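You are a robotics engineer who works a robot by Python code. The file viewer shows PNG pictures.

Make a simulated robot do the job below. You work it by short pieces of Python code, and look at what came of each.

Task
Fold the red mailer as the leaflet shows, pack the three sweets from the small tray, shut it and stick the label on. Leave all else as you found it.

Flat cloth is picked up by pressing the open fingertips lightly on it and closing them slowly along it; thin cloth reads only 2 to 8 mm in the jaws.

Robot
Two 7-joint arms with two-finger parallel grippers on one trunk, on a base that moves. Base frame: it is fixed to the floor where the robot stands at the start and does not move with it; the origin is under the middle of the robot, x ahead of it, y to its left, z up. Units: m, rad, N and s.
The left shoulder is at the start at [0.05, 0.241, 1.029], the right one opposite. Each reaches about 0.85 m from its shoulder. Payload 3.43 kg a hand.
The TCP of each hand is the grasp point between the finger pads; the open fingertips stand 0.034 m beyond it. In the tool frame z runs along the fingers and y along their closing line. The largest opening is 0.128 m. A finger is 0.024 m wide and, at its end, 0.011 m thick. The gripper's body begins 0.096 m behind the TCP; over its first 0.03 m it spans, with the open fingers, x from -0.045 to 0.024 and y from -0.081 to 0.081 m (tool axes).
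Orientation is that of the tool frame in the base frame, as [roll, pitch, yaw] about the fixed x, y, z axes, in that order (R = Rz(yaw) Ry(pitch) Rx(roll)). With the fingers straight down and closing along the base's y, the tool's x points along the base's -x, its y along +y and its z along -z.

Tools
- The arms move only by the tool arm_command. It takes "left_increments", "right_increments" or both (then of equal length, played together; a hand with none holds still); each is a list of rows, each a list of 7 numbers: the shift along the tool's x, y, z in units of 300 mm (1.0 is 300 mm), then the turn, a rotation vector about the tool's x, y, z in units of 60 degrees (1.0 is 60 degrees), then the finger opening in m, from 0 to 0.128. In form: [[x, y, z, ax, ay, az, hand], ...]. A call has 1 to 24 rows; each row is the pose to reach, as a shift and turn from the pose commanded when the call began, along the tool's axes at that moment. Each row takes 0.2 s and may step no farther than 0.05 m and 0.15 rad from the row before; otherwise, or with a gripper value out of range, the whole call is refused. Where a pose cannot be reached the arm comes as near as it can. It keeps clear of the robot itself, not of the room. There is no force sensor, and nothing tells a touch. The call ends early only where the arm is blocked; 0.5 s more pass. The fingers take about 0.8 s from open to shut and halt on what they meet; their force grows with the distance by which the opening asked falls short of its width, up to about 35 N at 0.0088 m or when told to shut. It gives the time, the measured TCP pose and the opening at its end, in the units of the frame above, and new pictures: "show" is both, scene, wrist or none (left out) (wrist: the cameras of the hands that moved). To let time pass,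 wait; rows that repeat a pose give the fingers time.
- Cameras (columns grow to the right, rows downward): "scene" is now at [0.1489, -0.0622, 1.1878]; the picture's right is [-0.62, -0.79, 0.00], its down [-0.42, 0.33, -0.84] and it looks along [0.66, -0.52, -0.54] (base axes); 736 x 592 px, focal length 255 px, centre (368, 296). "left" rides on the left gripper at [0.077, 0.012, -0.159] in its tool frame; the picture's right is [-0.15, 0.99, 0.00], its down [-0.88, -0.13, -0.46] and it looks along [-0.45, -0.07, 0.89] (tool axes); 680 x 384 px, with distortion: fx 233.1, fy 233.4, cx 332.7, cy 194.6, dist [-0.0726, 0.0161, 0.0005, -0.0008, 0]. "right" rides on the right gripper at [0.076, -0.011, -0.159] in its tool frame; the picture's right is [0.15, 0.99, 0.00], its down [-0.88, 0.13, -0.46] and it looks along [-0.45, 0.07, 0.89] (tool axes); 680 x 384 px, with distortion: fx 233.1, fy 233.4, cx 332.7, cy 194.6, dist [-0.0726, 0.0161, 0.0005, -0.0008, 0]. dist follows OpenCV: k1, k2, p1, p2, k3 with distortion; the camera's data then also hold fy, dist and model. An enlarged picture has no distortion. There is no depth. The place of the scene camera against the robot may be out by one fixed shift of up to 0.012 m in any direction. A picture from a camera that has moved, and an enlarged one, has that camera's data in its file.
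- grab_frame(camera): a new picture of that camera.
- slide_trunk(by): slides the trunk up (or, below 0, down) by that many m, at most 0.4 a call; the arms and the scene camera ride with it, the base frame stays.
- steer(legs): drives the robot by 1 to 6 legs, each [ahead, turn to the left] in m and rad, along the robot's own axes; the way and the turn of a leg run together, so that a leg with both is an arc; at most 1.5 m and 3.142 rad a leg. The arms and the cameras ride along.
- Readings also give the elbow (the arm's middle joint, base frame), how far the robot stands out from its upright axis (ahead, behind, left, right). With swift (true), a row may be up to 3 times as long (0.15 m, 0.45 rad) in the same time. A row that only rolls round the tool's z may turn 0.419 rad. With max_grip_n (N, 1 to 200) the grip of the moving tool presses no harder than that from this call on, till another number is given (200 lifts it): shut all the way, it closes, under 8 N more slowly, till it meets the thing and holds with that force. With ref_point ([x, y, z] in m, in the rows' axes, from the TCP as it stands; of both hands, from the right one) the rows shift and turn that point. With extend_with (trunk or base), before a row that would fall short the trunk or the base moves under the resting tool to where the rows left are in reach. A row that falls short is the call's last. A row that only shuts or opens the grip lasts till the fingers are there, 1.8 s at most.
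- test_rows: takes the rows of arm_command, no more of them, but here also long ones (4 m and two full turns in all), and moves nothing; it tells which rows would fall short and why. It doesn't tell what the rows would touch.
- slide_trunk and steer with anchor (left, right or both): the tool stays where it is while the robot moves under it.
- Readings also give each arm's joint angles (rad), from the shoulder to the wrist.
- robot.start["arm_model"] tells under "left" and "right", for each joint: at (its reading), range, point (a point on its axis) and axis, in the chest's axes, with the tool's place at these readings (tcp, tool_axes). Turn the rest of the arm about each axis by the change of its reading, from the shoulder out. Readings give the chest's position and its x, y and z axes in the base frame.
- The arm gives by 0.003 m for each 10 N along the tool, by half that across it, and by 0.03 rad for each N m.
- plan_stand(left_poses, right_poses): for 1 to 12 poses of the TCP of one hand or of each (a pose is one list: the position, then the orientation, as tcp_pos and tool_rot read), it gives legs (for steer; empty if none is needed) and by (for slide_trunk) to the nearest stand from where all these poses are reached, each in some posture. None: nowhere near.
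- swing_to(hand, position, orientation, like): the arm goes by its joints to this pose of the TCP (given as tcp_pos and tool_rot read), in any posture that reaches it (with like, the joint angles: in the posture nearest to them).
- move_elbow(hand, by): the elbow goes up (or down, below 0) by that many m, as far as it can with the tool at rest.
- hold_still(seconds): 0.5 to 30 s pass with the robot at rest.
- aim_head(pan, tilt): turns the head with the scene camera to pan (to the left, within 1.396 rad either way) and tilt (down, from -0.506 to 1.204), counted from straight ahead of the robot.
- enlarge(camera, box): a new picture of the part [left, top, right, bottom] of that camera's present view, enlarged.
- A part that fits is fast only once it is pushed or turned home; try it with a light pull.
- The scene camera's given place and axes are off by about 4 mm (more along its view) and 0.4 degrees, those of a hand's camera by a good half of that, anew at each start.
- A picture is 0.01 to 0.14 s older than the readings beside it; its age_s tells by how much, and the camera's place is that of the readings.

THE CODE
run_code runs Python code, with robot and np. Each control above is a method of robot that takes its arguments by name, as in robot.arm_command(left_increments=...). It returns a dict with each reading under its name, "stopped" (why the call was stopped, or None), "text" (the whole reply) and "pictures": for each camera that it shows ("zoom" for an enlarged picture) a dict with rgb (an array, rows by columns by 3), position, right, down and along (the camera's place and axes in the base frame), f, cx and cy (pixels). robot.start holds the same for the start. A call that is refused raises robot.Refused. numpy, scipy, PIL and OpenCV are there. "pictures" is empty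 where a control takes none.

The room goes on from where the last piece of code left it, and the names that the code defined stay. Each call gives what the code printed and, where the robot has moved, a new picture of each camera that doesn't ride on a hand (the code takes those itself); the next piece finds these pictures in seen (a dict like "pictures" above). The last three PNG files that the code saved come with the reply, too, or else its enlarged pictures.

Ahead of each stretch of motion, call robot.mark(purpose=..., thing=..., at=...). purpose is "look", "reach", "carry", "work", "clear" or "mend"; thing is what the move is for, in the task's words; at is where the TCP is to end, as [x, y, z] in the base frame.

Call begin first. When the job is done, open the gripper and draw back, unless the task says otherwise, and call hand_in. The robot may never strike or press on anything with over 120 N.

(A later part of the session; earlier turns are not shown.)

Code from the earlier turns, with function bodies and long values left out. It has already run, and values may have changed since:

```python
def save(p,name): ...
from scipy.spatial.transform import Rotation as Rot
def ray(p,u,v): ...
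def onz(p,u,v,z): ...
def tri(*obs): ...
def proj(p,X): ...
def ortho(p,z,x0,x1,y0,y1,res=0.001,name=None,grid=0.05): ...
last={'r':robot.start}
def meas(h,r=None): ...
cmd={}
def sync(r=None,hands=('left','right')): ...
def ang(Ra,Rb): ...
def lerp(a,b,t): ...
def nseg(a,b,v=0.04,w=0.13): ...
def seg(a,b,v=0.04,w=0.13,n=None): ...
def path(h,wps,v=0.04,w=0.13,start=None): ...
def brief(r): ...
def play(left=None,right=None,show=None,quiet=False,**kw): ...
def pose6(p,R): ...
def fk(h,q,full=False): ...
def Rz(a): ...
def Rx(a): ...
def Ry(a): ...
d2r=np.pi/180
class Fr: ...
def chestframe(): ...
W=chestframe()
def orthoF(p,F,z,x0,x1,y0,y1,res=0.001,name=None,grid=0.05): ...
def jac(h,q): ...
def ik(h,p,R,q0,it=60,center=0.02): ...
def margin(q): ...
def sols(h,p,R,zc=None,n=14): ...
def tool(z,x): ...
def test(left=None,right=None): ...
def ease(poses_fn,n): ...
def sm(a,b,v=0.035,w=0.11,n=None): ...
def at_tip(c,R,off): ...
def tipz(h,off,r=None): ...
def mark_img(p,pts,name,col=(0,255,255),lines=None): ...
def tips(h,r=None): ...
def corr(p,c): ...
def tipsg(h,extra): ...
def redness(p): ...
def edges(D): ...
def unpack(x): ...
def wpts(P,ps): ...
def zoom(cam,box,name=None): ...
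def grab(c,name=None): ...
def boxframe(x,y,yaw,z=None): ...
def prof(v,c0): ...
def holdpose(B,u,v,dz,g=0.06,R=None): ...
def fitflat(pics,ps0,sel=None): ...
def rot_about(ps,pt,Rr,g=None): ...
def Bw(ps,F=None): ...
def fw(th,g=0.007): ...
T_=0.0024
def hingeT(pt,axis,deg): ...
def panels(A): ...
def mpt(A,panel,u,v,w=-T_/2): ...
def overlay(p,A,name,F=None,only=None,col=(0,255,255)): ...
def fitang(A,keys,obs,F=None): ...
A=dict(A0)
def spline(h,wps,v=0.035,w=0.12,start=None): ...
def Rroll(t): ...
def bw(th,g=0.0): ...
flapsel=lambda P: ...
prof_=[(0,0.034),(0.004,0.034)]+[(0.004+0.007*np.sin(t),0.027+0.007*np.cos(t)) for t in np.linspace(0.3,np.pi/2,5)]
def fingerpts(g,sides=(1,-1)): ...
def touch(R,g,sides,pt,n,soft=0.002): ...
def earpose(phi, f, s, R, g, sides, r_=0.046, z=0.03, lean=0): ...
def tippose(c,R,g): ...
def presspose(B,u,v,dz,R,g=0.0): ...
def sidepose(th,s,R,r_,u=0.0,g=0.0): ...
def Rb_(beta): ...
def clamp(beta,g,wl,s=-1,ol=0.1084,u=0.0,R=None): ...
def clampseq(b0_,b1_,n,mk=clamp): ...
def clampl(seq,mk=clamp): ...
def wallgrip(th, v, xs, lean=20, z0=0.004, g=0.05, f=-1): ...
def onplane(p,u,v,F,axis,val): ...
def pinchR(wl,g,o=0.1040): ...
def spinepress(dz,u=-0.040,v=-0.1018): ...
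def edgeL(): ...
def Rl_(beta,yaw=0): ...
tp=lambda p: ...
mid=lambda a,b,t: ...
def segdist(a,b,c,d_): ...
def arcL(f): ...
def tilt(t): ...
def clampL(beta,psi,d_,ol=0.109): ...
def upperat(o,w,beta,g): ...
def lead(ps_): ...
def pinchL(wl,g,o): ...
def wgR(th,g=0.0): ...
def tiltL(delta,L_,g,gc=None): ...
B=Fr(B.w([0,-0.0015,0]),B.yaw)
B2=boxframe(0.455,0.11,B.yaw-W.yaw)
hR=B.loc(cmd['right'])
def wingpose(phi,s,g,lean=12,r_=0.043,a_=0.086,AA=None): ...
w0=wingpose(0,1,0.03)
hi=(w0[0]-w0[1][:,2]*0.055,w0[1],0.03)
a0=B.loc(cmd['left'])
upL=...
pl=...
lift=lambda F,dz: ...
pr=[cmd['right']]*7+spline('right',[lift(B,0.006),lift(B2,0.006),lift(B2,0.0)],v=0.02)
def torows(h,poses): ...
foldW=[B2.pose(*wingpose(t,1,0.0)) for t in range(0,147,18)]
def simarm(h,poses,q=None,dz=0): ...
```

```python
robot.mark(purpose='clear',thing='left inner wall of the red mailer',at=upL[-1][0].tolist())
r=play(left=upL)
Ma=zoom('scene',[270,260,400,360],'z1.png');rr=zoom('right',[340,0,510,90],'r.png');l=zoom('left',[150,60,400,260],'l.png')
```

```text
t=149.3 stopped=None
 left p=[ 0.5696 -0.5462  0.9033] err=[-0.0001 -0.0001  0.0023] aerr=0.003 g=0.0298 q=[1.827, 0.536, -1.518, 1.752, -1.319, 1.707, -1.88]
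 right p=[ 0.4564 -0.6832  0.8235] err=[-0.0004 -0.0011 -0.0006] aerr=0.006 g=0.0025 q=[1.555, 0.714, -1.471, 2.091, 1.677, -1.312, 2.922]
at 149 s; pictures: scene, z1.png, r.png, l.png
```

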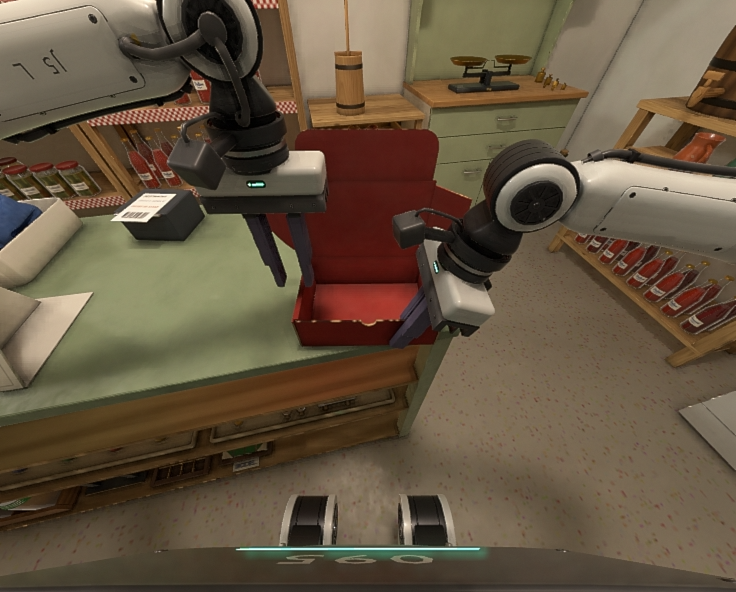

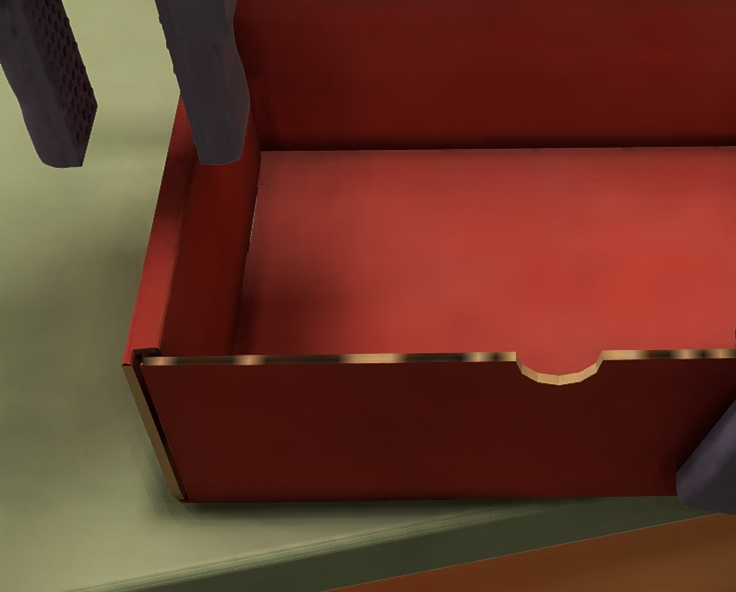

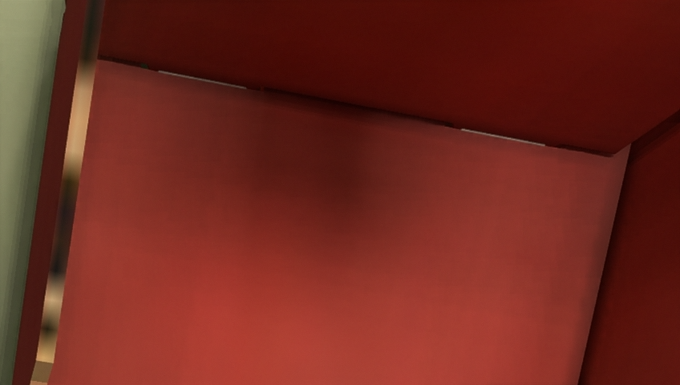

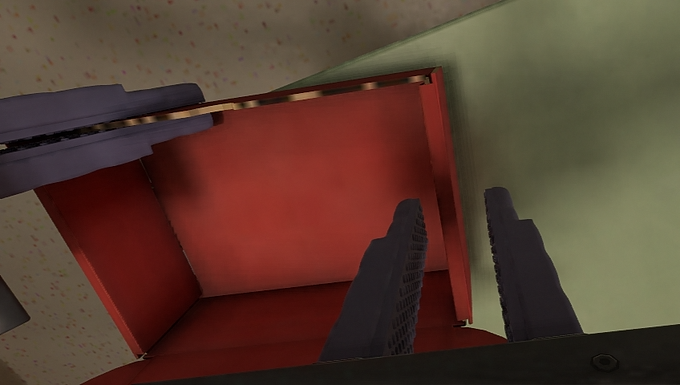

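```python
zoom('left',[140,115,230,220],'z2.png')
pr=[cmd['right']]*3+spline('right',[lift(B,0.007),lift(B2,0.007),lift(B2,0.0)],v=0.02)
robot.mark(purpose='carry',thing='red mailer',at=pr[-1][0].tolist())
r=play(pl,pr);B=B2
Ma=zoom('scene',[150,110,450,380]);overlay(Ma,A,'z1.png');l=grab('left');overlay(l,A,'l.png')
```

```text
t=152.4 stopped=None
 left p=[ 0.7143 -0.4271  1.025 ] err=[-0.001  -0.0003  0.0016] aerr=0.005 g=0.0298 q=[2.056, 0.667, -1.648, 1.072, -1.119, 1.883, -1.035]
 right p=[ 0.5094 -0.5838  0.8236] err=[ 0.0012 -0.0001 -0.0005] aerr=0.005 g=0.0025 q=[1.803, 0.326, -1.745, 1.836, 1.803, -1.079, 3.011]
at 152 s; pictures: scene, z2.png, z1.png, l.png
```

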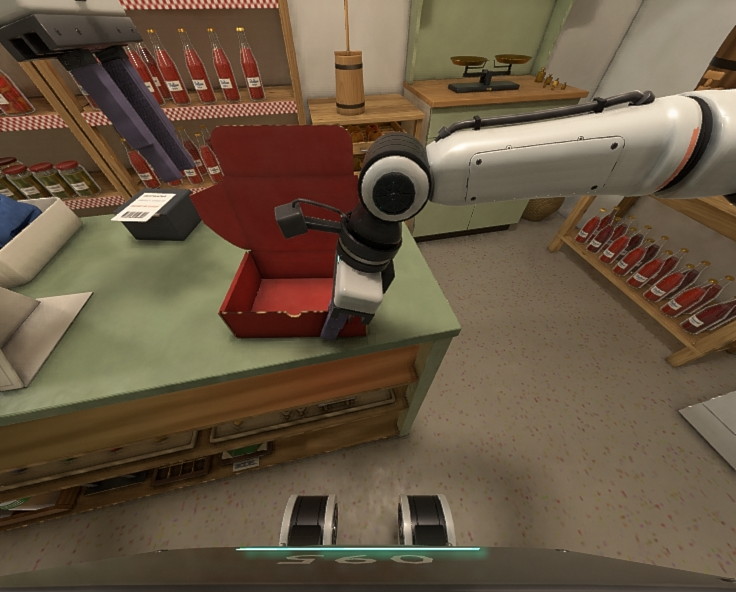

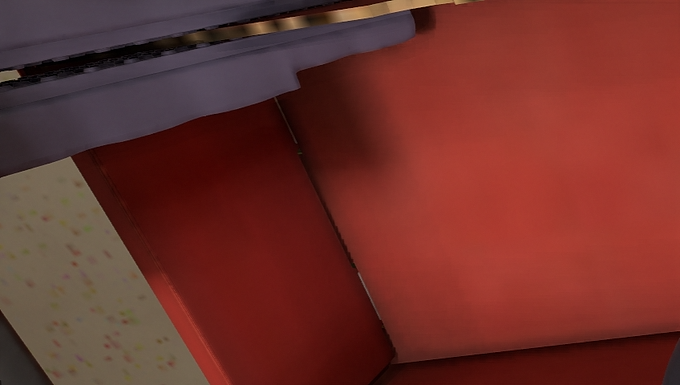

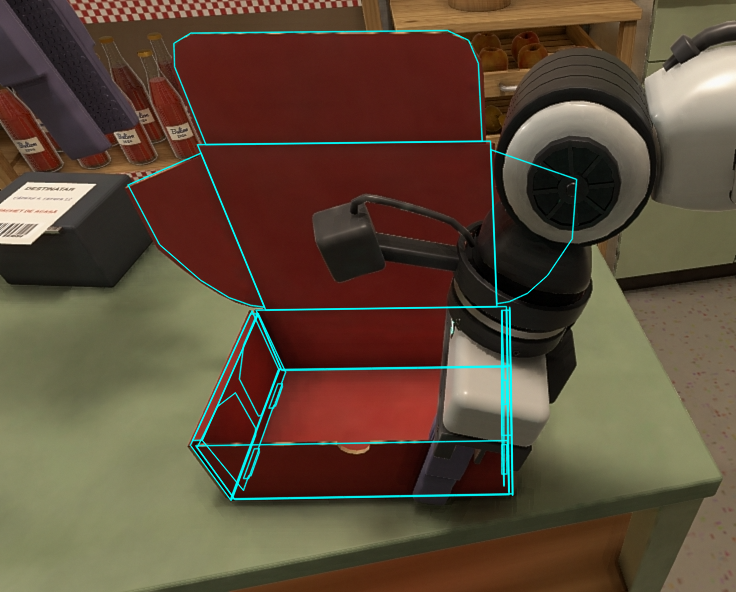

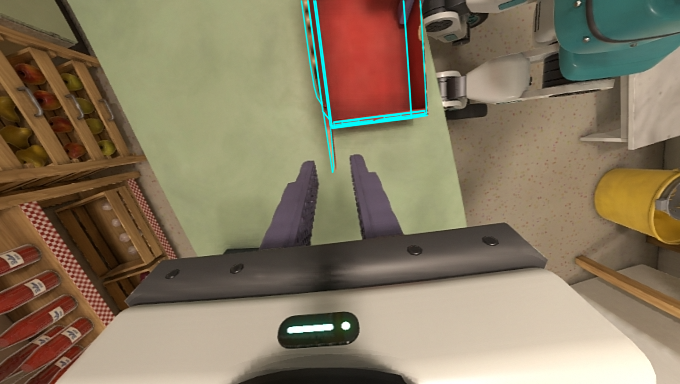

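```python
w0=Bw(wingpose(0,1,0.02))
pl=sm(cmd['left'],w0,n=4)+[(w0[0],w0[1],0.0)]*2
robot.mark(purpose='reach',thing='left wing of the lid',at=w0[0].tolist())
r=play(left=pl,quiet=True);print(r['left_gripper_width'])
robot.mark(purpose='work',thing='left wing of the lid',at=Bw(wingpose(145,1,0))[0].tolist())
r=play(left=ease(lambda t:Bw(wingpose(145*t,1,0.0)),23))
A2=dict(A);A2['wingL']=145
Ma=zoom('scene',[150,110,450,380]);overlay(Ma,A2,'z1.png',only=['lid','wing','tuck','base']);l=grab('left');overlay(l,A2,'l.png',only=['lid','wing','tuck','base'])
```

```text
0.0017
t=159.3 stopped=None
 left p=[ 0.6514 -0.5147  0.972 ] err=[-0.0025 -0.0002  0.0014] aerr=0.029 g=0.0031 q=[2.239, 0.421, -1.974, 1.461, -1.14, 1.648, 1.855]
 right p=[ 0.5087 -0.5853  0.8239] err=[ 0.0005 -0.0016 -0.0002] aerr=0.009 g=0.0025 q=[1.796, 0.337, -1.744, 1.838, 1.805, -1.072, 2.997]
at 159 s; pictures: scene, z1.png, l.png
```

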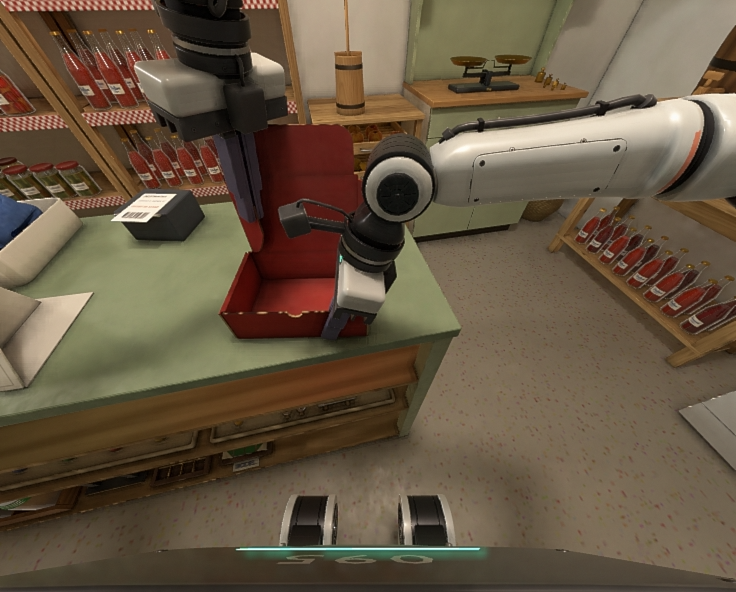

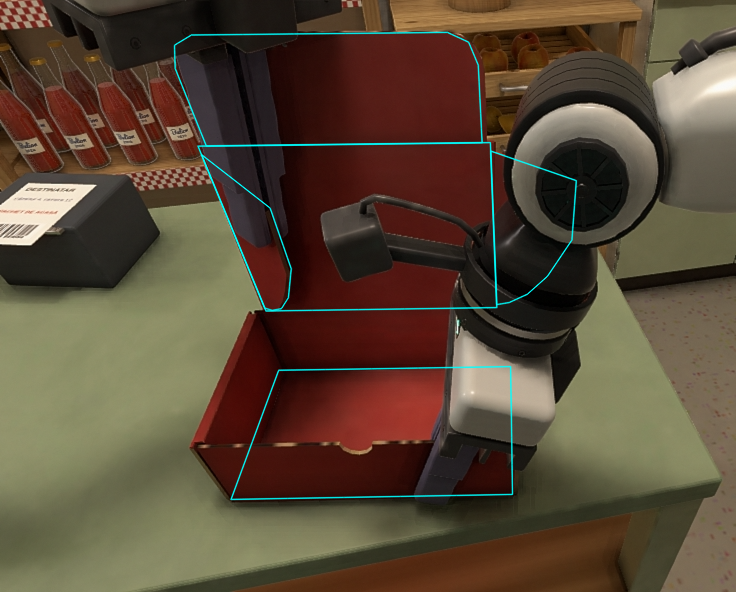

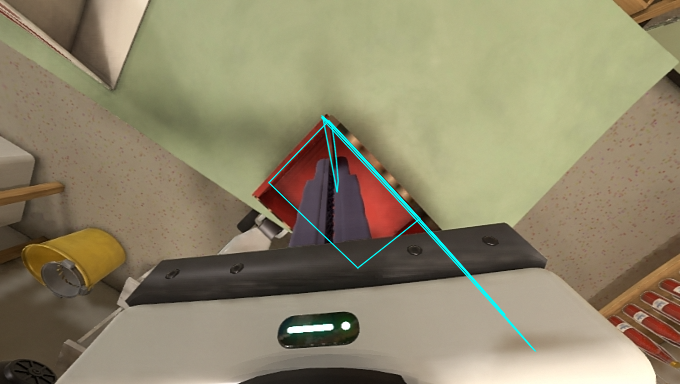

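```python
pl=[Bw(wingpose(t,1,0.0)) for t in(148,150,150)]+ease(lambda t:Bw(wingpose(150-54*t,1,0.0)),9)
pl[-1]=Bw(wingpose(96,1,0.02));pl+=[pl[-1]]*2
r=play(left=pl)
A['wingL']=95
Ma=zoom('scene',[190,150,330,300]);overlay(Ma,A,'z1.png',only=['lid','wing','tuck','base']);l=zoom('left',[250,70,430,250]);overlay(l,A,'l.png',only=['lid','wing','tuck','base'])
```

```text
t=162.2 stopped=None
 left p=[ 0.6428 -0.475   0.9728] err=[-0.0024 -0.0011  0.0014] aerr=0.004 g=0.0198 q=[2.224, 0.702, -1.857, 1.709, -1.227, 1.58, 1.079]
 right p=[ 0.509  -0.5835  0.8226] err=[ 0.0008  0.0002 -0.0015] aerr=0.006 g=0.0025 q=[1.799, 0.326, -1.747, 1.834, 1.805, -1.077, 3.011]
at 162 s; pictures: scene, z1.png, l.png
```

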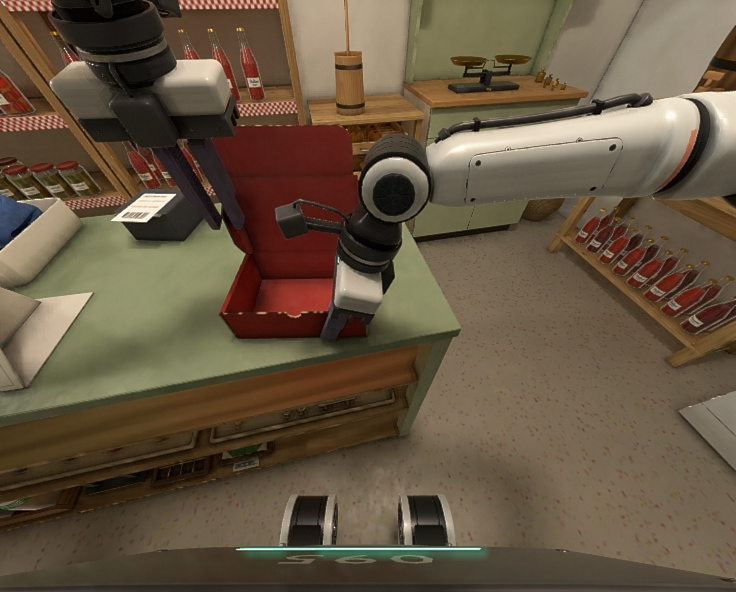

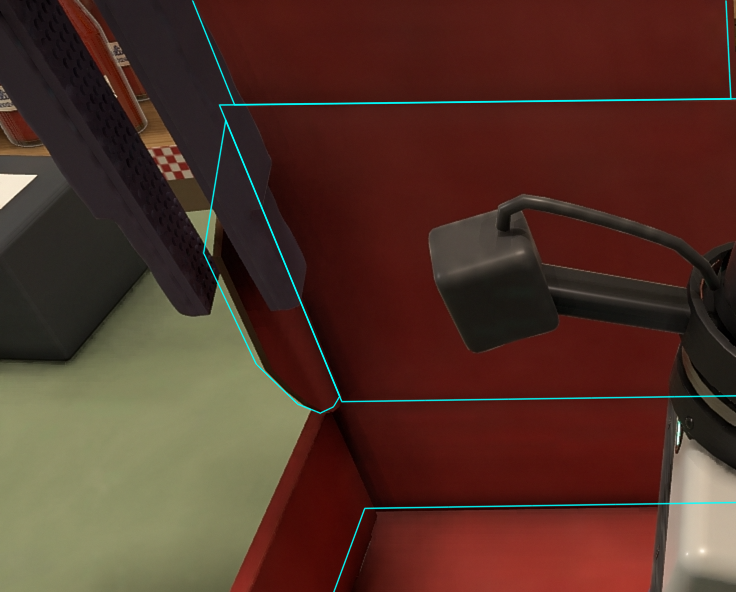

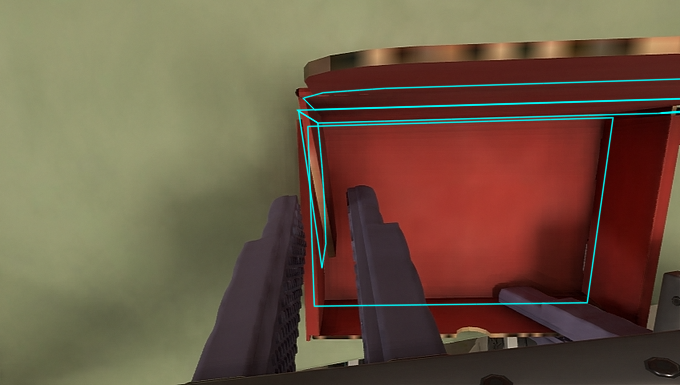

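```python
A['wingL']=97;A['lid']=-1
B=Fr(B.w([0,-0.001,0]),B.yaw)
def wingposeR(phi,g):
    p,R,g=wingpose(phi,-1,g);return (p,R@Rz(np.pi),g)
def rollpath(Ra,Rb,t,turn):
    # orientation between Ra and Rb, going round the vertical by 'turn' degrees
    return Rz(turn*d2r*t)@lerp((0,Ra,0),(0,Rz(-turn*d2r)@Rb,0),t)[1]
b0_=B.loc(cmd['right']);w0=wingposeR(0,0.03);hiR=(w0[0]-w0[1][:,2]*0.055,w0[1],0.03)
print(tp(b0_),tp(hiR))
rp=lambda t:rollpath(b0_[1],hiR[1],t,180)
sR=Bw((b0_[0],b0_[1],0.03))
pr=[sR]+spline('right',[Bw(tippose([-0.072,-0.058,0.05],b0_[1],0.03)),Bw(tippose([-0.07,-0.085,0.10],rp(0.1),0.03)),Bw(tippose([-0.05,-0.13,0.17],rp(0.45),0.03)),Bw(tippose([0.0,-0.15,0.21],rp(0.8),0.03)),Bw(hiR)],v=0.04,w=0.142,start=sR)
a0=B.loc(cmd['left']);g0=wallgrip(85,0.045,-1,g=0.034,z0=0.005);hi=(g0[0]+[-0.008,0.028,0.078],g0[1],0.04)
pl=[cmd['left']]*2+spline('left',[Bw((a0[0]+[-0.035,0.003,0.022],a0[1],0.03)),Bw(tippose([-0.05,0.11,0.16],mid(a0,hi,0.35),0.04)),Bw(tippose([-0.08,0.095,0.12],mid(a0,hi,0.85),0.04)),Bw(hi),Bw(g0)],v=0.03,w=0.11)
print(len(pl),len(pr))
foldR=[Bw(wingposeR(t,0.0)) for t in range(0,151,25)]
test(pl,pr[::2]+foldR)
```

```text
[-0.0693 -0.0435  0.0091] [ 0.079  -0.1509  0.2071]
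23 26
left every row is in reach
right every row is in reach
at 162 s; pictures: scene
```

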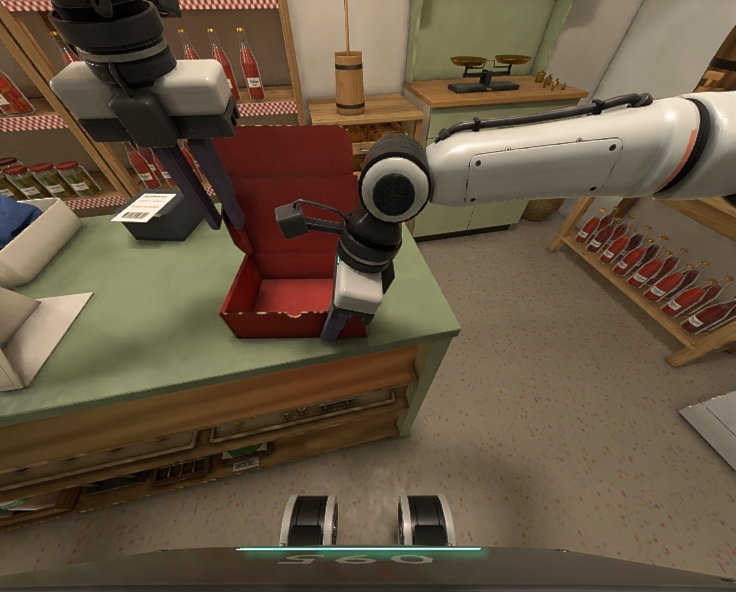

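```python
def resample(ps_,n,start):
    P=[start]+list(ps_);ts=np.linspace(0,len(ps_),n+1)[1:]
    return [lerp(P[min(int(t),len(ps_)-1)],P[min(int(t),len(ps_)-1)+1],t-min(int(t),len(ps_)-1)) for t in ts]
def maxstep(h,ps_):
    P=[cmd[h]]+list(ps_);return max(np.linalg.norm(b[0]-a[0]) for a,b in zip(P,P[1:])),max(ang(a[1],b[1]) for a,b in zip(P,P[1:]))
pr=[sR]+resample(pr[1:],23,sR);print(maxstep('right',pr),maxstep('left',pl))
robot.mark(purpose='reach',thing='right wing of the lid',at=pr[-1][0].tolist())
r=play(pl,pr,swift=bool(maxstep('right',pr)[1]>0.149))
A['front']=85
Ma=zoom('scene',[190,110,450,380]);overlay(Ma,A,'z1.png',only=['lid','wing','tuck','base','front']);rr=grab('right');overlay(rr,A,'r.png',only=['lid','wing','tuck','base']);l=grab('left');overlay(l,A,'l.png',only=['lid','wing','front','base'])
```

```text
(np.float64(0.03325960728210587), 0.14944493885531815) (np.float64(0.02901402473269335), 0.10638475735320929)
t=167.9 stopped=None
 left p=[ 0.5384 -0.4764  0.8236] err=[-0.0016  0.0001 -0.0003] aerr=0.003 g=0.0343 q=[1.874, 1.068, -1.836, 2.208, -1.375, 1.134, -0.469]
 right p=[ 0.6175 -0.7283  1.0221] err=[-0.0007  0.0003 -0.0012] aerr=0.006 g=0.0296 q=[1.902, 0.147, -1.339, 0.846, 1.845, -1.89, -0.763]
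at 168 s; pictures: scene, z1.png, r.png, l.png
```

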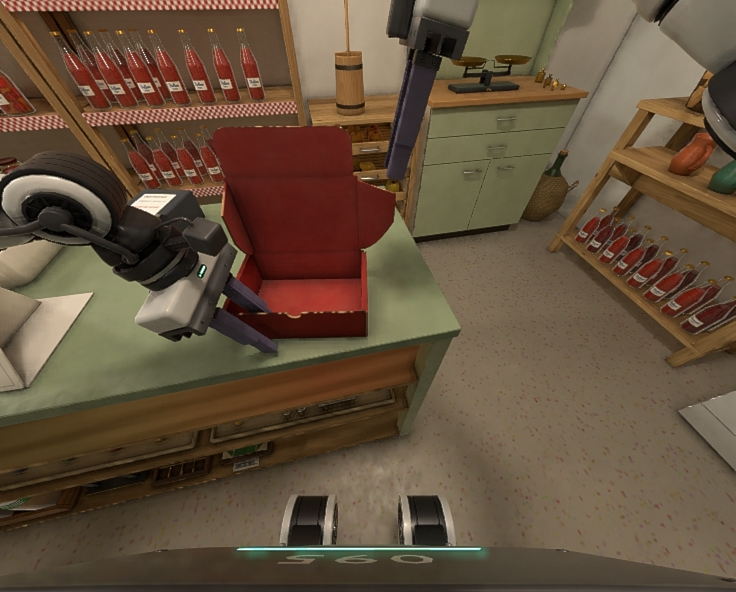

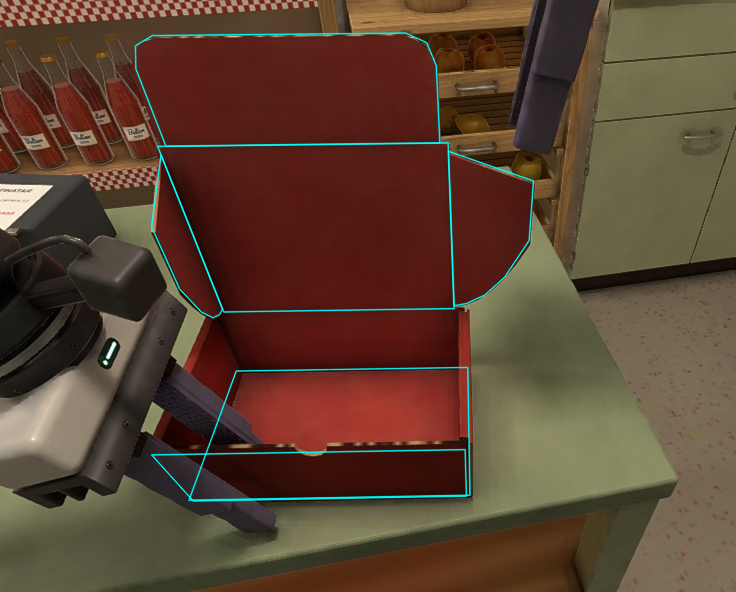

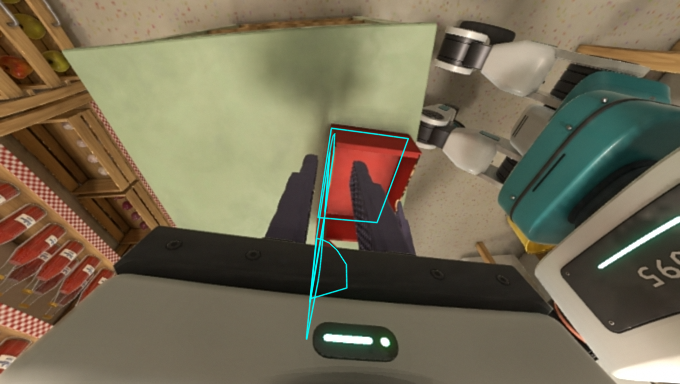

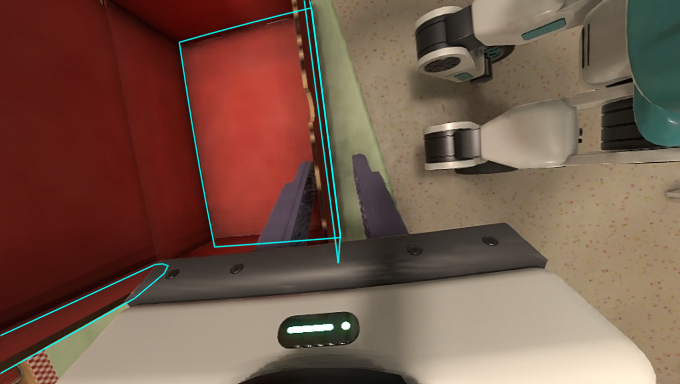

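```python
import inspect
p=grab('scene','s.png')
print(A)
print({h:(np.round(B.l(cmd[h][0]),4),cmd[h][2]) for h in cmd})
```

```text
{'front': 85, 'back': 88, 'lid': -1, 'tuck': 0, 'feL': 90, 'feR': 90, 'beL': 90, 'beR': 90, 'sideL': 90, 'sideR': 90, 'spL': 88, 'spR': 90, 'inL': 90, 'inR': 90, 'wingL': 97, 'wingR': 0}
{'left': (array([-0.073 ,  0.0566,  0.0409]), np.float64(0.034)), 'right': (array([ 0.0808, -0.158 ,  0.2403]), np.float64(0.03))}
at 168 s; pictures: s.png
```

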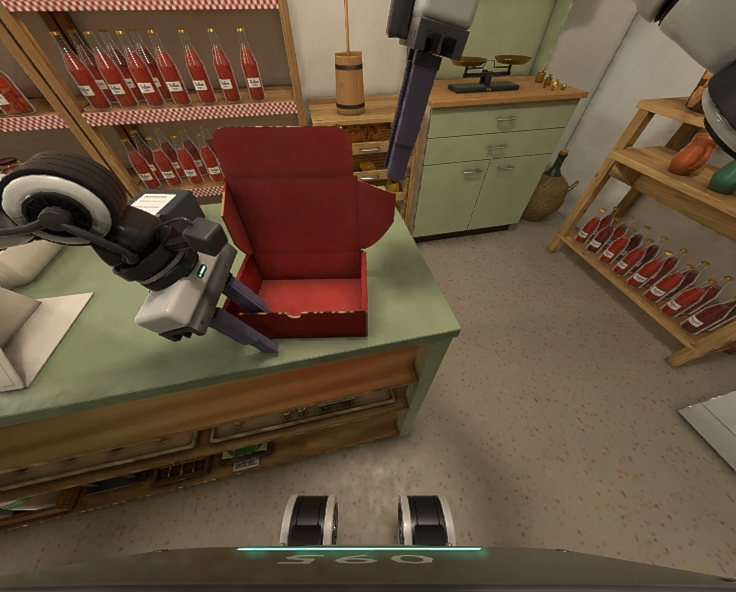

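```python
print(T_)
for t in (0,60,90,120,150):
    p,R,g=wingposeR(t,0); print(t,p.round(4),R[:,2].round(2),R[:,0].round(2))
pr=grab('right','r.png')
z=zoom('scene',[180,100,460,380]);overlay(z,A,'z.png')
print(last['r']['text'])
```

```text
0.0024
0 [ 0.0779 -0.1466  0.1866] [-0.05  0.21 -0.98] [-0.01 -0.98 -0.21]
60 [ 0.0346 -0.1215  0.1888] [ 0.13  0.1  -0.99] [-0.86 -0.49 -0.16]
90 [ 0.0279 -0.0965  0.1892] [ 0.16  0.   -0.99] [-0.99 -0.   -0.16]
120 [ 0.0346 -0.0715  0.1888] [ 0.13 -0.1  -0.99] [-0.86  0.49 -0.16]
150 [ 0.0529 -0.0531  0.1879] [ 0.05 -0.18 -0.98] [-0.5   0.85 -0.18]
t: 167.9
left_tcp_pos: [0.5384, -0.4764, 0.8236]
left_tool_rot: [-3.051, -0.349, -1.923]
left_gripper_width: 0.0343
left_joint angles: [1.874, 1.068, -1.836, 2.208, -1.375, 1.134, -0.469]
left_elbow: [0.4941, -0.0989, 1.0703]
right_tcp_pos: [0.6175, -0.7283, 1.0221]
right_tool_rot: [3.083, 0.207, -1.902]
right_gripper_width: 0.0296
right_joint angles: [1.902, 0.147, -1.339, 0.846, 1.845, -1.89, -0.763]
right_elbow: [0.355, -0.8688, 1.127]
left joints allow a turn about the tool's z of: [2.443, -3.491]
right joints allow a turn about the tool's z of: [3.84, -2.269]
trunk travel left (down, up): [-0.193, 0.208]
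robot x, y, heading: [0.1249, -0.5041, -0.347]
stands out: [0.613, 0.28, 0.567, 0.337]
chest position: [0.1265, -0.5037, 1.0223]
chest axes: [[0.9417, -0.3366, 0.0002], [0.3366, 0.9417, 0.0001], [-0.0002, 0.0, 1.0]]
head pan, tilt: [0.0, 0.85]
at 168 s; pictures: r.png, z.png
```

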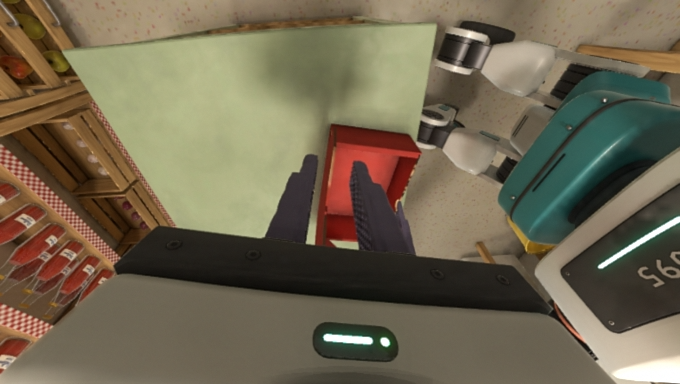

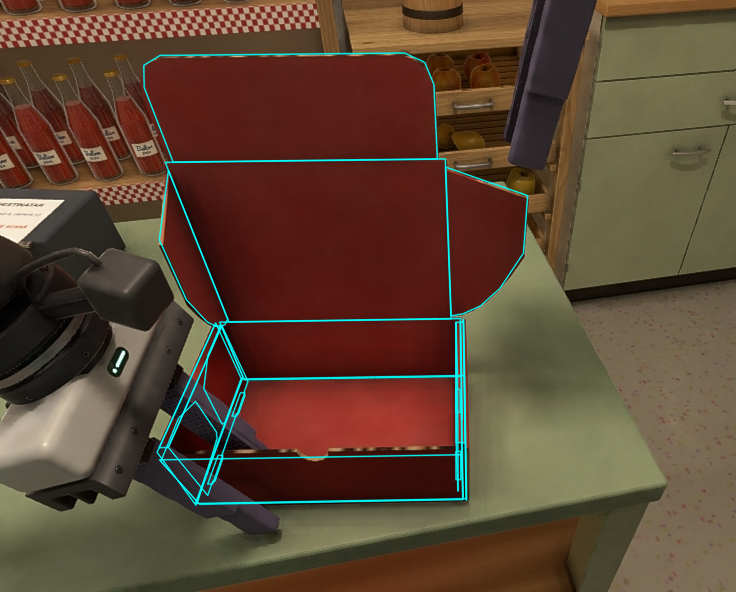

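```python
robot.mark(purpose='reach',thing='right lid wing of the mailer',at=Bw(wingposeR(0,0.02))[0].tolist())
Rr=sm(cmd['right'],Bw(wingposeR(0,0.02)),n=4)
Lp=Bw(wallgrip(87,0.045,-1,g=0.0,z0=0.005))
Ll=[(lerp(cmd['left'],Lp,t)[0],lerp(cmd['left'],Lp,t)[1],0.0) for t in(0.4,0.8,1,1)]
r=play(left=Ll,right=Rr,max_grip_n=200)
z=zoom('scene',[180,100,460,380]);overlay(z,A,'z.png')
pr=grab('right','r.png')
```

```text
t=169.7 stopped=None
 left p=[ 0.5399 -0.4781  0.8239] err=[-0.0015 -0.0012 -0.0001] aerr=0.002 g=0.0020 q=[1.869, 1.047, -1.831, 2.173, -1.333, 1.152, -0.487]
 right p=[ 0.6204 -0.7181  0.9699] err=[ 0.0013 -0.0012  0.0003] aerr=0.005 g=0.0199 q=[1.817, 0.194, -1.379, 0.997, 1.834, -1.78, -0.702]
at 170 s; pictures: scene, z.png, r.png
```

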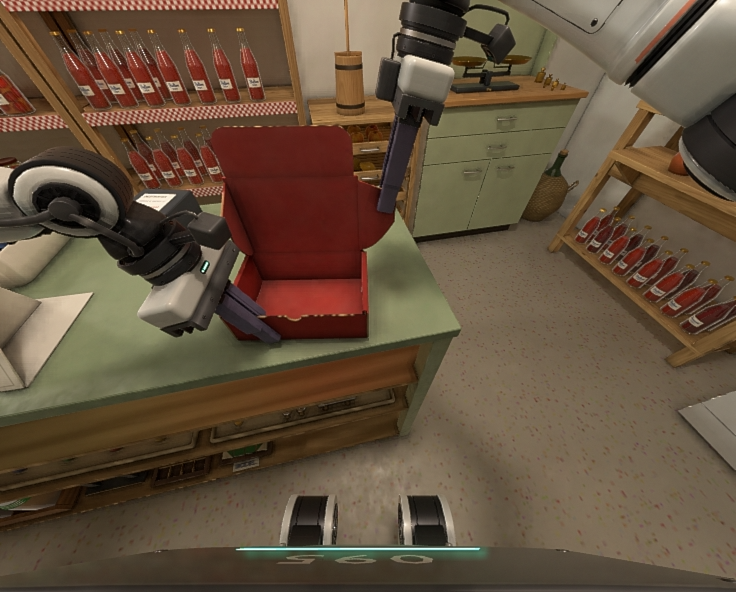

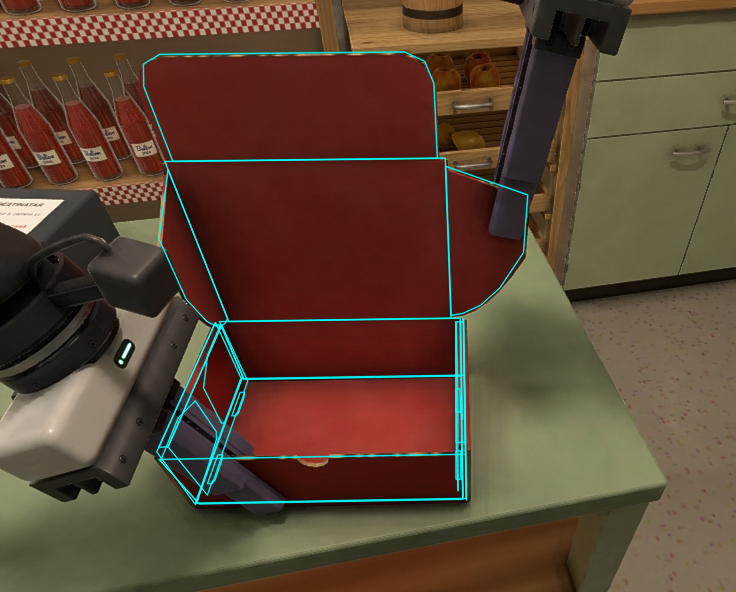

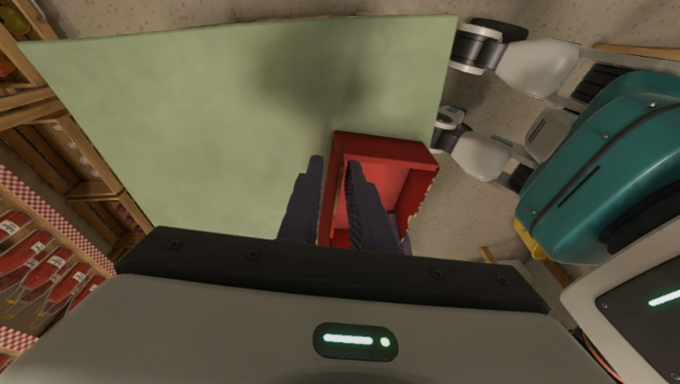

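```python
robot.mark(purpose='work',thing='right lid wing of the mailer',at=Bw(wingposeR(150,0))[0].tolist())
rows=[Bw(wingposeR(0,0))]*2+ease(lambda t:Bw(wingposeR(148*t,0)),22)
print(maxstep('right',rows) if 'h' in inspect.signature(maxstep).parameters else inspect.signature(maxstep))
r=play(right=rows)
z=zoom('scene',[180,60,460,380]);overlay(z,dict(A,wingR=143),'z.png')
```

```text
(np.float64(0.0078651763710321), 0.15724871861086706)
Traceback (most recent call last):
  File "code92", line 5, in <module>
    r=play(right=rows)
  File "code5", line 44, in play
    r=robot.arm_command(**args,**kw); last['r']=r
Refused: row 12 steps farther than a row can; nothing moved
at 170 s; pictures: scene
```

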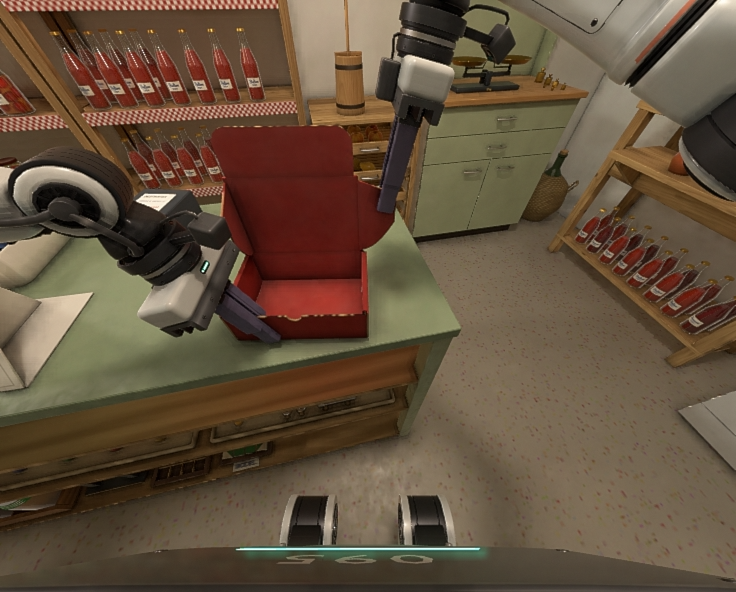

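```python
ts=np.r_[0.5,0.8,np.ones(18),0.8,0.5];ts=np.cumsum(ts)/ts.sum()
rows=[Bw(wingposeR(0,0))]*2+[Bw(wingposeR(148*t,0)) for t in ts]
print(maxstep('right',rows))
r=play(right=rows)
z=zoom('scene',[180,60,460,380]);overlay(z,dict(A,wingR=143),'z.png')
```

```text
(np.float64(0.006274168796012828), 0.12539258703648637)
t=175.1 stopped=None
 left p=[ 0.5414 -0.4776  0.8243] err=[ 0.     -0.0007  0.0003] aerr=0.014 g=0.0020 q=[1.864, 1.063, -1.829, 2.169, -1.33, 1.145, -0.504]
 right p=[ 0.6225 -0.623   0.9716] err=[-0.0006 -0.0023  0.0007] aerr=0.026 g=0.0043 q=[1.998, -0.264, -1.669, 0.709, 1.847, -1.861, 1.915]
at 175 s; pictures: scene, z.png
```

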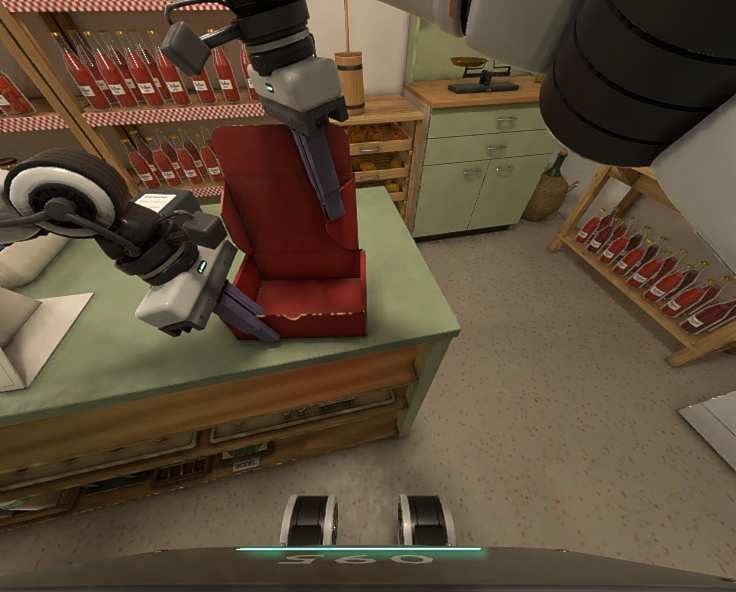

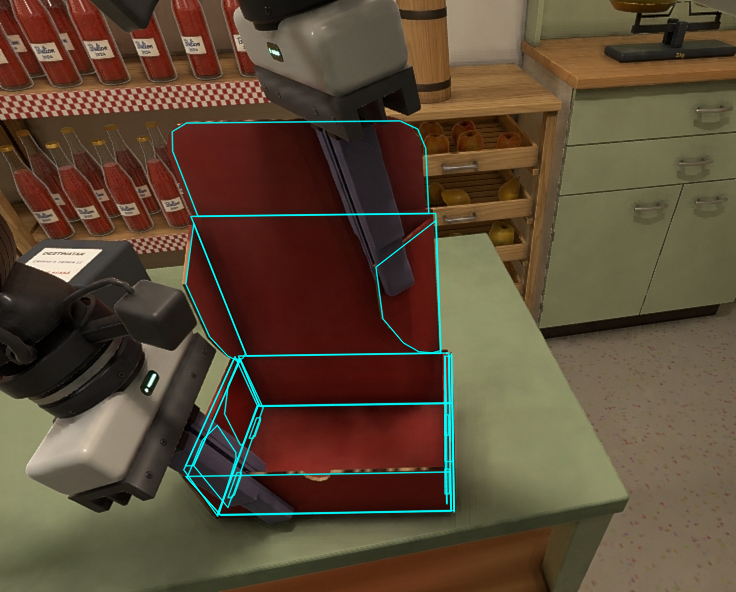

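```python
rows=ease(lambda t:Bw(wingposeR(148-(148-96)*t,0)),9)+[Bw(wingposeR(96,0.02))]
print(maxstep('right',rows))
r=play(right=rows)
z=zoom('scene',[180,60,460,380]);overlay(z,dict(A,wingR=96),'z.png')
pr=grab('right');overlay(pr,dict(A,wingR=96),'r.png',only=['wingR','lid','spR'])
print(prof_)
```

```text
(np.float64(0.006748955198244518), 0.1348953504080451)
t=177.6 stopped=None
 left p=[ 0.5402 -0.4791  0.824 ] err=[-0.0012 -0.0022  0.    ] aerr=0.002 g=0.0020 q=[1.868, 1.047, -1.831, 2.171, -1.335, 1.152, -0.489]
 right p=[ 0.5893 -0.6502  0.9708] err=[-0.0001 -0.0015 -0.0014] aerr=0.002 g=0.0198 q=[1.991, 0.091, -1.564, 1.288, 1.81, -1.691, 1.292]
[(0, 0.034), (0.004, 0.034), (np.float64(0.006068641446629377), np.float64(0.03368735542387924)), (np.float64(0.008054126694022837), np.float64(0.03270649250843383)), (np.float64(0.009633848157627503), np.float64(0.031154486121868406)), (np.float64(0.010649696876677633), np.float64(0.029186671316934427)), (np.float64(0.011), np.float64(0.027))]
at 178 s; pictures: scene, z.png, r.png
```

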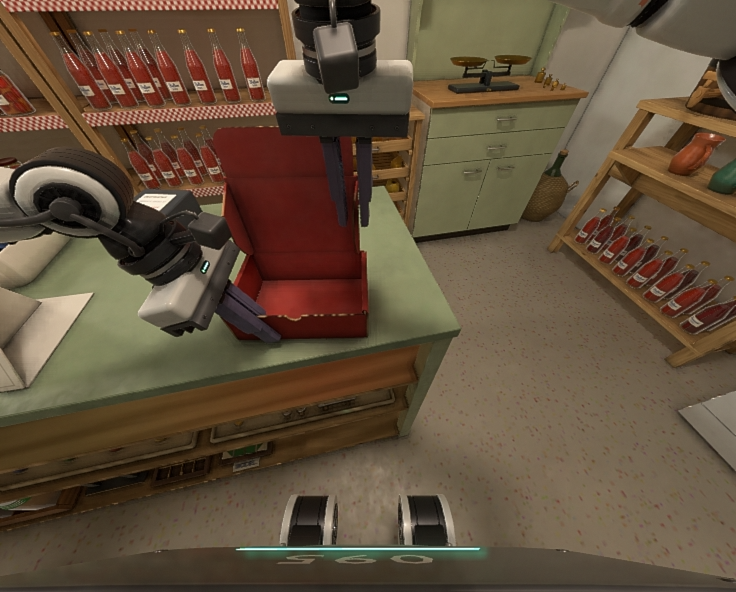

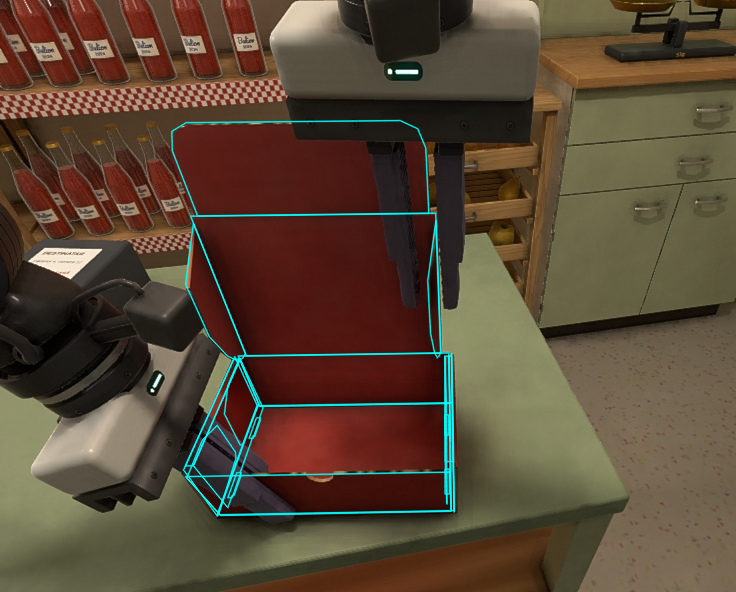

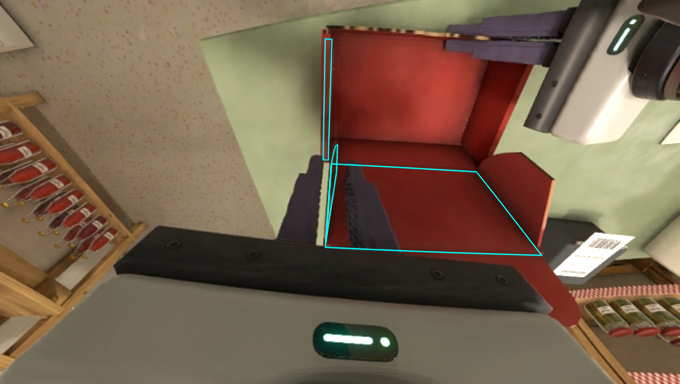

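```python
zs=zoom('scene',[310,160,410,270],'zs.png')
zr=zoom('right',[280,120,400,260],'zr.png')
for a in (90,96):
    print(a,proj(zs,B.w(mpt(dict(A,wingR=a),'wingR',.246,-.1555)))[0].round(0),proj(zs,B.w(mpt(dict(A,wingR=a),'wingR',.2,-.1555)))[0].round(0),proj(zr,B.w(mpt(dict(A,wingR=a),'wingR',.246,-.1555)))[0].round(0),proj(zr,B.w(mpt(dict(A,wingR=a),'wingR',.2,-.1555)))[0].round(0))
print(proj(zs,B.w(mpt(A,'wingR',.267,-.0965)))[0].round(0),proj(zr,B.w(mpt(A,'wingR',.267,-.0965)))[0].round(0))
```

```text
90 [349. 278.] [355. 431.] [307. 141.] [313.  67.]
96 [325. 277.] [333. 431.] [329. 143.] [331.  68.]
[349. 101.] [299. 334.]
at 178 s; pictures: zs.png, zr.png
```

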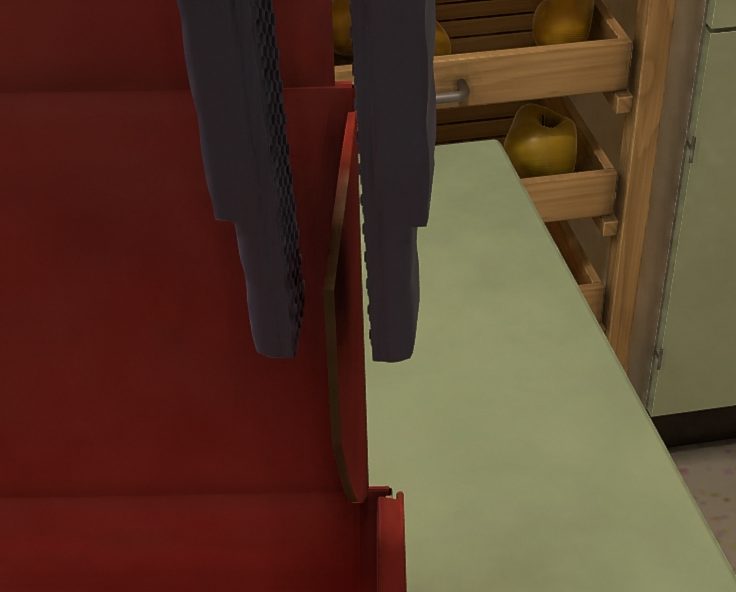

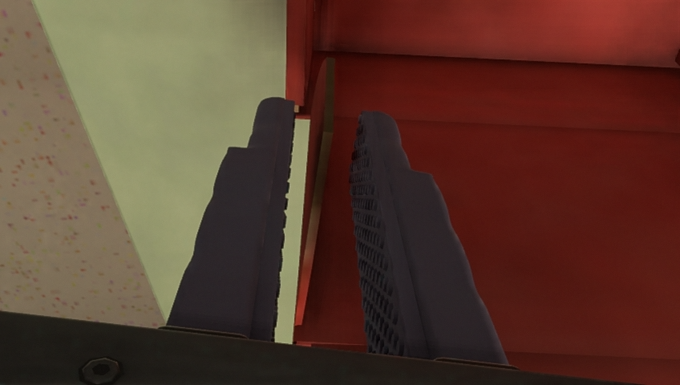

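```python
A['wingR']=95.5;A['front']=87
from matplotlib.path import Path as MPath
def samp(poly,d=0.004):
    poly=np.array(poly);pts=[]
    for a,b in zip(poly,np.roll(poly,-1,0)):
        n=max(1,int(np.linalg.norm(b-a)/0.002));pts+=[a+(b-a)*i/n for i in range(n)]
    g=np.mgrid[poly[:,0].min():poly[:,0].max():d,poly[:,1].min():poly[:,1].max():d].reshape(2,-1).T
    return np.vstack([pts,g[MPath(poly).contains_points(g)]])
```

```text
Traceback (most recent call last):
  File "code96", line 3, in <module>
    from matplotlib.path import Path as MPath
ModuleNotFoundError: No module named 'matplotlib'
at 178 s; pictures: none, as the robot has not moved
```

```python
import cv2
A['wingR']=95.5;A['front']=87
def samp(poly,d=0.004):
    poly=np.array(poly);pts=[]
    for a,b in zip(poly,np.roll(poly,-1,0)):
        n=max(1,int(np.linalg.norm(b-a)/0.002));pts+=[a+(b-a)*i/n for i in range(n)]
    g=np.mgrid[poly[:,0].min():poly[:,0].max():d,poly[:,1].min():poly[:,1].max():d].reshape(2,-1).T
    c=(poly*1000).astype(np.float32).reshape(-1,1,2)
    m=np.array([cv2.pointPolygonTest(c,(float(x*1000),float(y*1000)),False)>0 for x,y in g])
    return np.vstack([pts,g[m]])
_S={k:samp(v) for k,v in panels(A)[1].items() if not k.startswith(('slot','fe','be'))}
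def cloud(A,keys=None):
    T,_=panels(A);return {k:(np.c_[s,np.full(len(s),-T_/2),np.ones(len(s))]@T[k].T)[:,:3] for k,s in _S.items() if keys is None or k in keys}
def gboxes(g,h='right'):
    bx=[]
    for s in(1,-1):
        for z0,z1,th in((0.0,0.034,0.011),(-0.03,0.0,0.017),(-0.096,-0.03,0.023)):
            bx.append(('f%+d'%s,np.array([0,s*(g/2+th/2),(z0+z1)/2]),np.array([0.012,th/2,(z1-z0)/2])))
    bx.append(('body',np.array([-0.0105,0,-0.111]),np.array([0.0345,0.081,0.015])))
    bx.append(('body2',np.array([-0.0105,0,-0.15]),np.array([0.042,0.081,0.025])))
    bx.append(('wrist',np.array([0,0,-0.225]),np.array([0.05,0.05,0.05])))
    bx.append(('cam',np.array([0.08,0.012 if h=='left' else -0.011,-0.175]),np.array([0.028,0.025,0.028])))
    return bx
def clearance(pose,C,h='right',skip=()):
    p,R,g=pose;best={}
    for k,pts in C.items():
        q=(pts-p)@R
        for n,c,e in gboxes(g,h):
            if (k,n[0]) in skip: continue
            d=np.abs(q-c)-e;dd=(np.linalg.norm(np.maximum(d,0),axis=1)+np.minimum(d.max(1),0)).min()-T_/2
            if k not in best or dd<best[k][0]: best[k]=(dd,n)
    return sorted([(round(v[0]*1000,1),k,v[1]) for k,v in best.items()])[:3]
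def tuckpose(phi,g,s=0.032,v=-0.035,al=45,back=0,AA=None):
    AA=dict(AA or A);AA['tuck']=phi;M=panels(AA)[0]['tuck'];e=M[:3,0];vv=M[:3,1]
    z=-e*np.cos(al*d2r)+vv*np.sin(al*d2r);x=-e*np.sin(al*d2r)-vv*np.cos(al*d2r)
    tip=(M@np.array([0.2725+s,v,-T_/2,1]))[:3]-z*back
    return tippose(tip,tool(z,x),g)
for ph in(0,40,80,105,110):
    print(ph,tuckpose(ph,0)[0].round(3),clearance(tuckpose(ph,0.002),cloud(dict(A,tuck=ph)),skip=[('tuck','f')]))
test(right=[Bw(tuckpose(0,0.03,back=0.07)),Bw(tuckpose(0,0.03))]+[Bw(tuckpose(t,0)) for t in range(10,111,10)])
# refit box
z=zoom('scene',[200,230,400,360],'z.png')
overlay(z,A,'z2.png',only=['front','base','back','sp'])
```

```text
0 [ 0.082 -0.059  0.258] [(np.float64(22.3), 'lid', 'f+1'), (np.float64(56.8), 'wingR', 'f+1'), (np.float64(74.7), 'tuck', 'body')]
40 [ 0.045 -0.059  0.247] [(np.float64(22.3), 'lid', 'f-1'), (np.float64(49.5), 'wingR', 'f+1'), (np.float64(74.7), 'tuck', 'body')]
80 [ 0.024 -0.059  0.214] [(np.float64(18.7), 'wingR', 'f+1'), (np.float64(22.3), 'lid', 'f-1'), (np.float64(74.7), 'tuck', 'body')]
105 [ 0.024 -0.059  0.19 ] [(np.float64(1.3), 'wingR', 'f+1'), (np.float64(18.0), 'sideR', 'body'), (np.float64(18.5), 'lid', 'f+1')]
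110 [ 0.025 -0.059  0.185] [(np.float64(-1.1), 'wingR', 'f+1'), (np.float64(3.4), 'sideR', 'body2'), (np.float64(5.6), 'spR', 'body2')]
right every row is in reach
at 178 s; pictures: scene, z.png, z2.png
```

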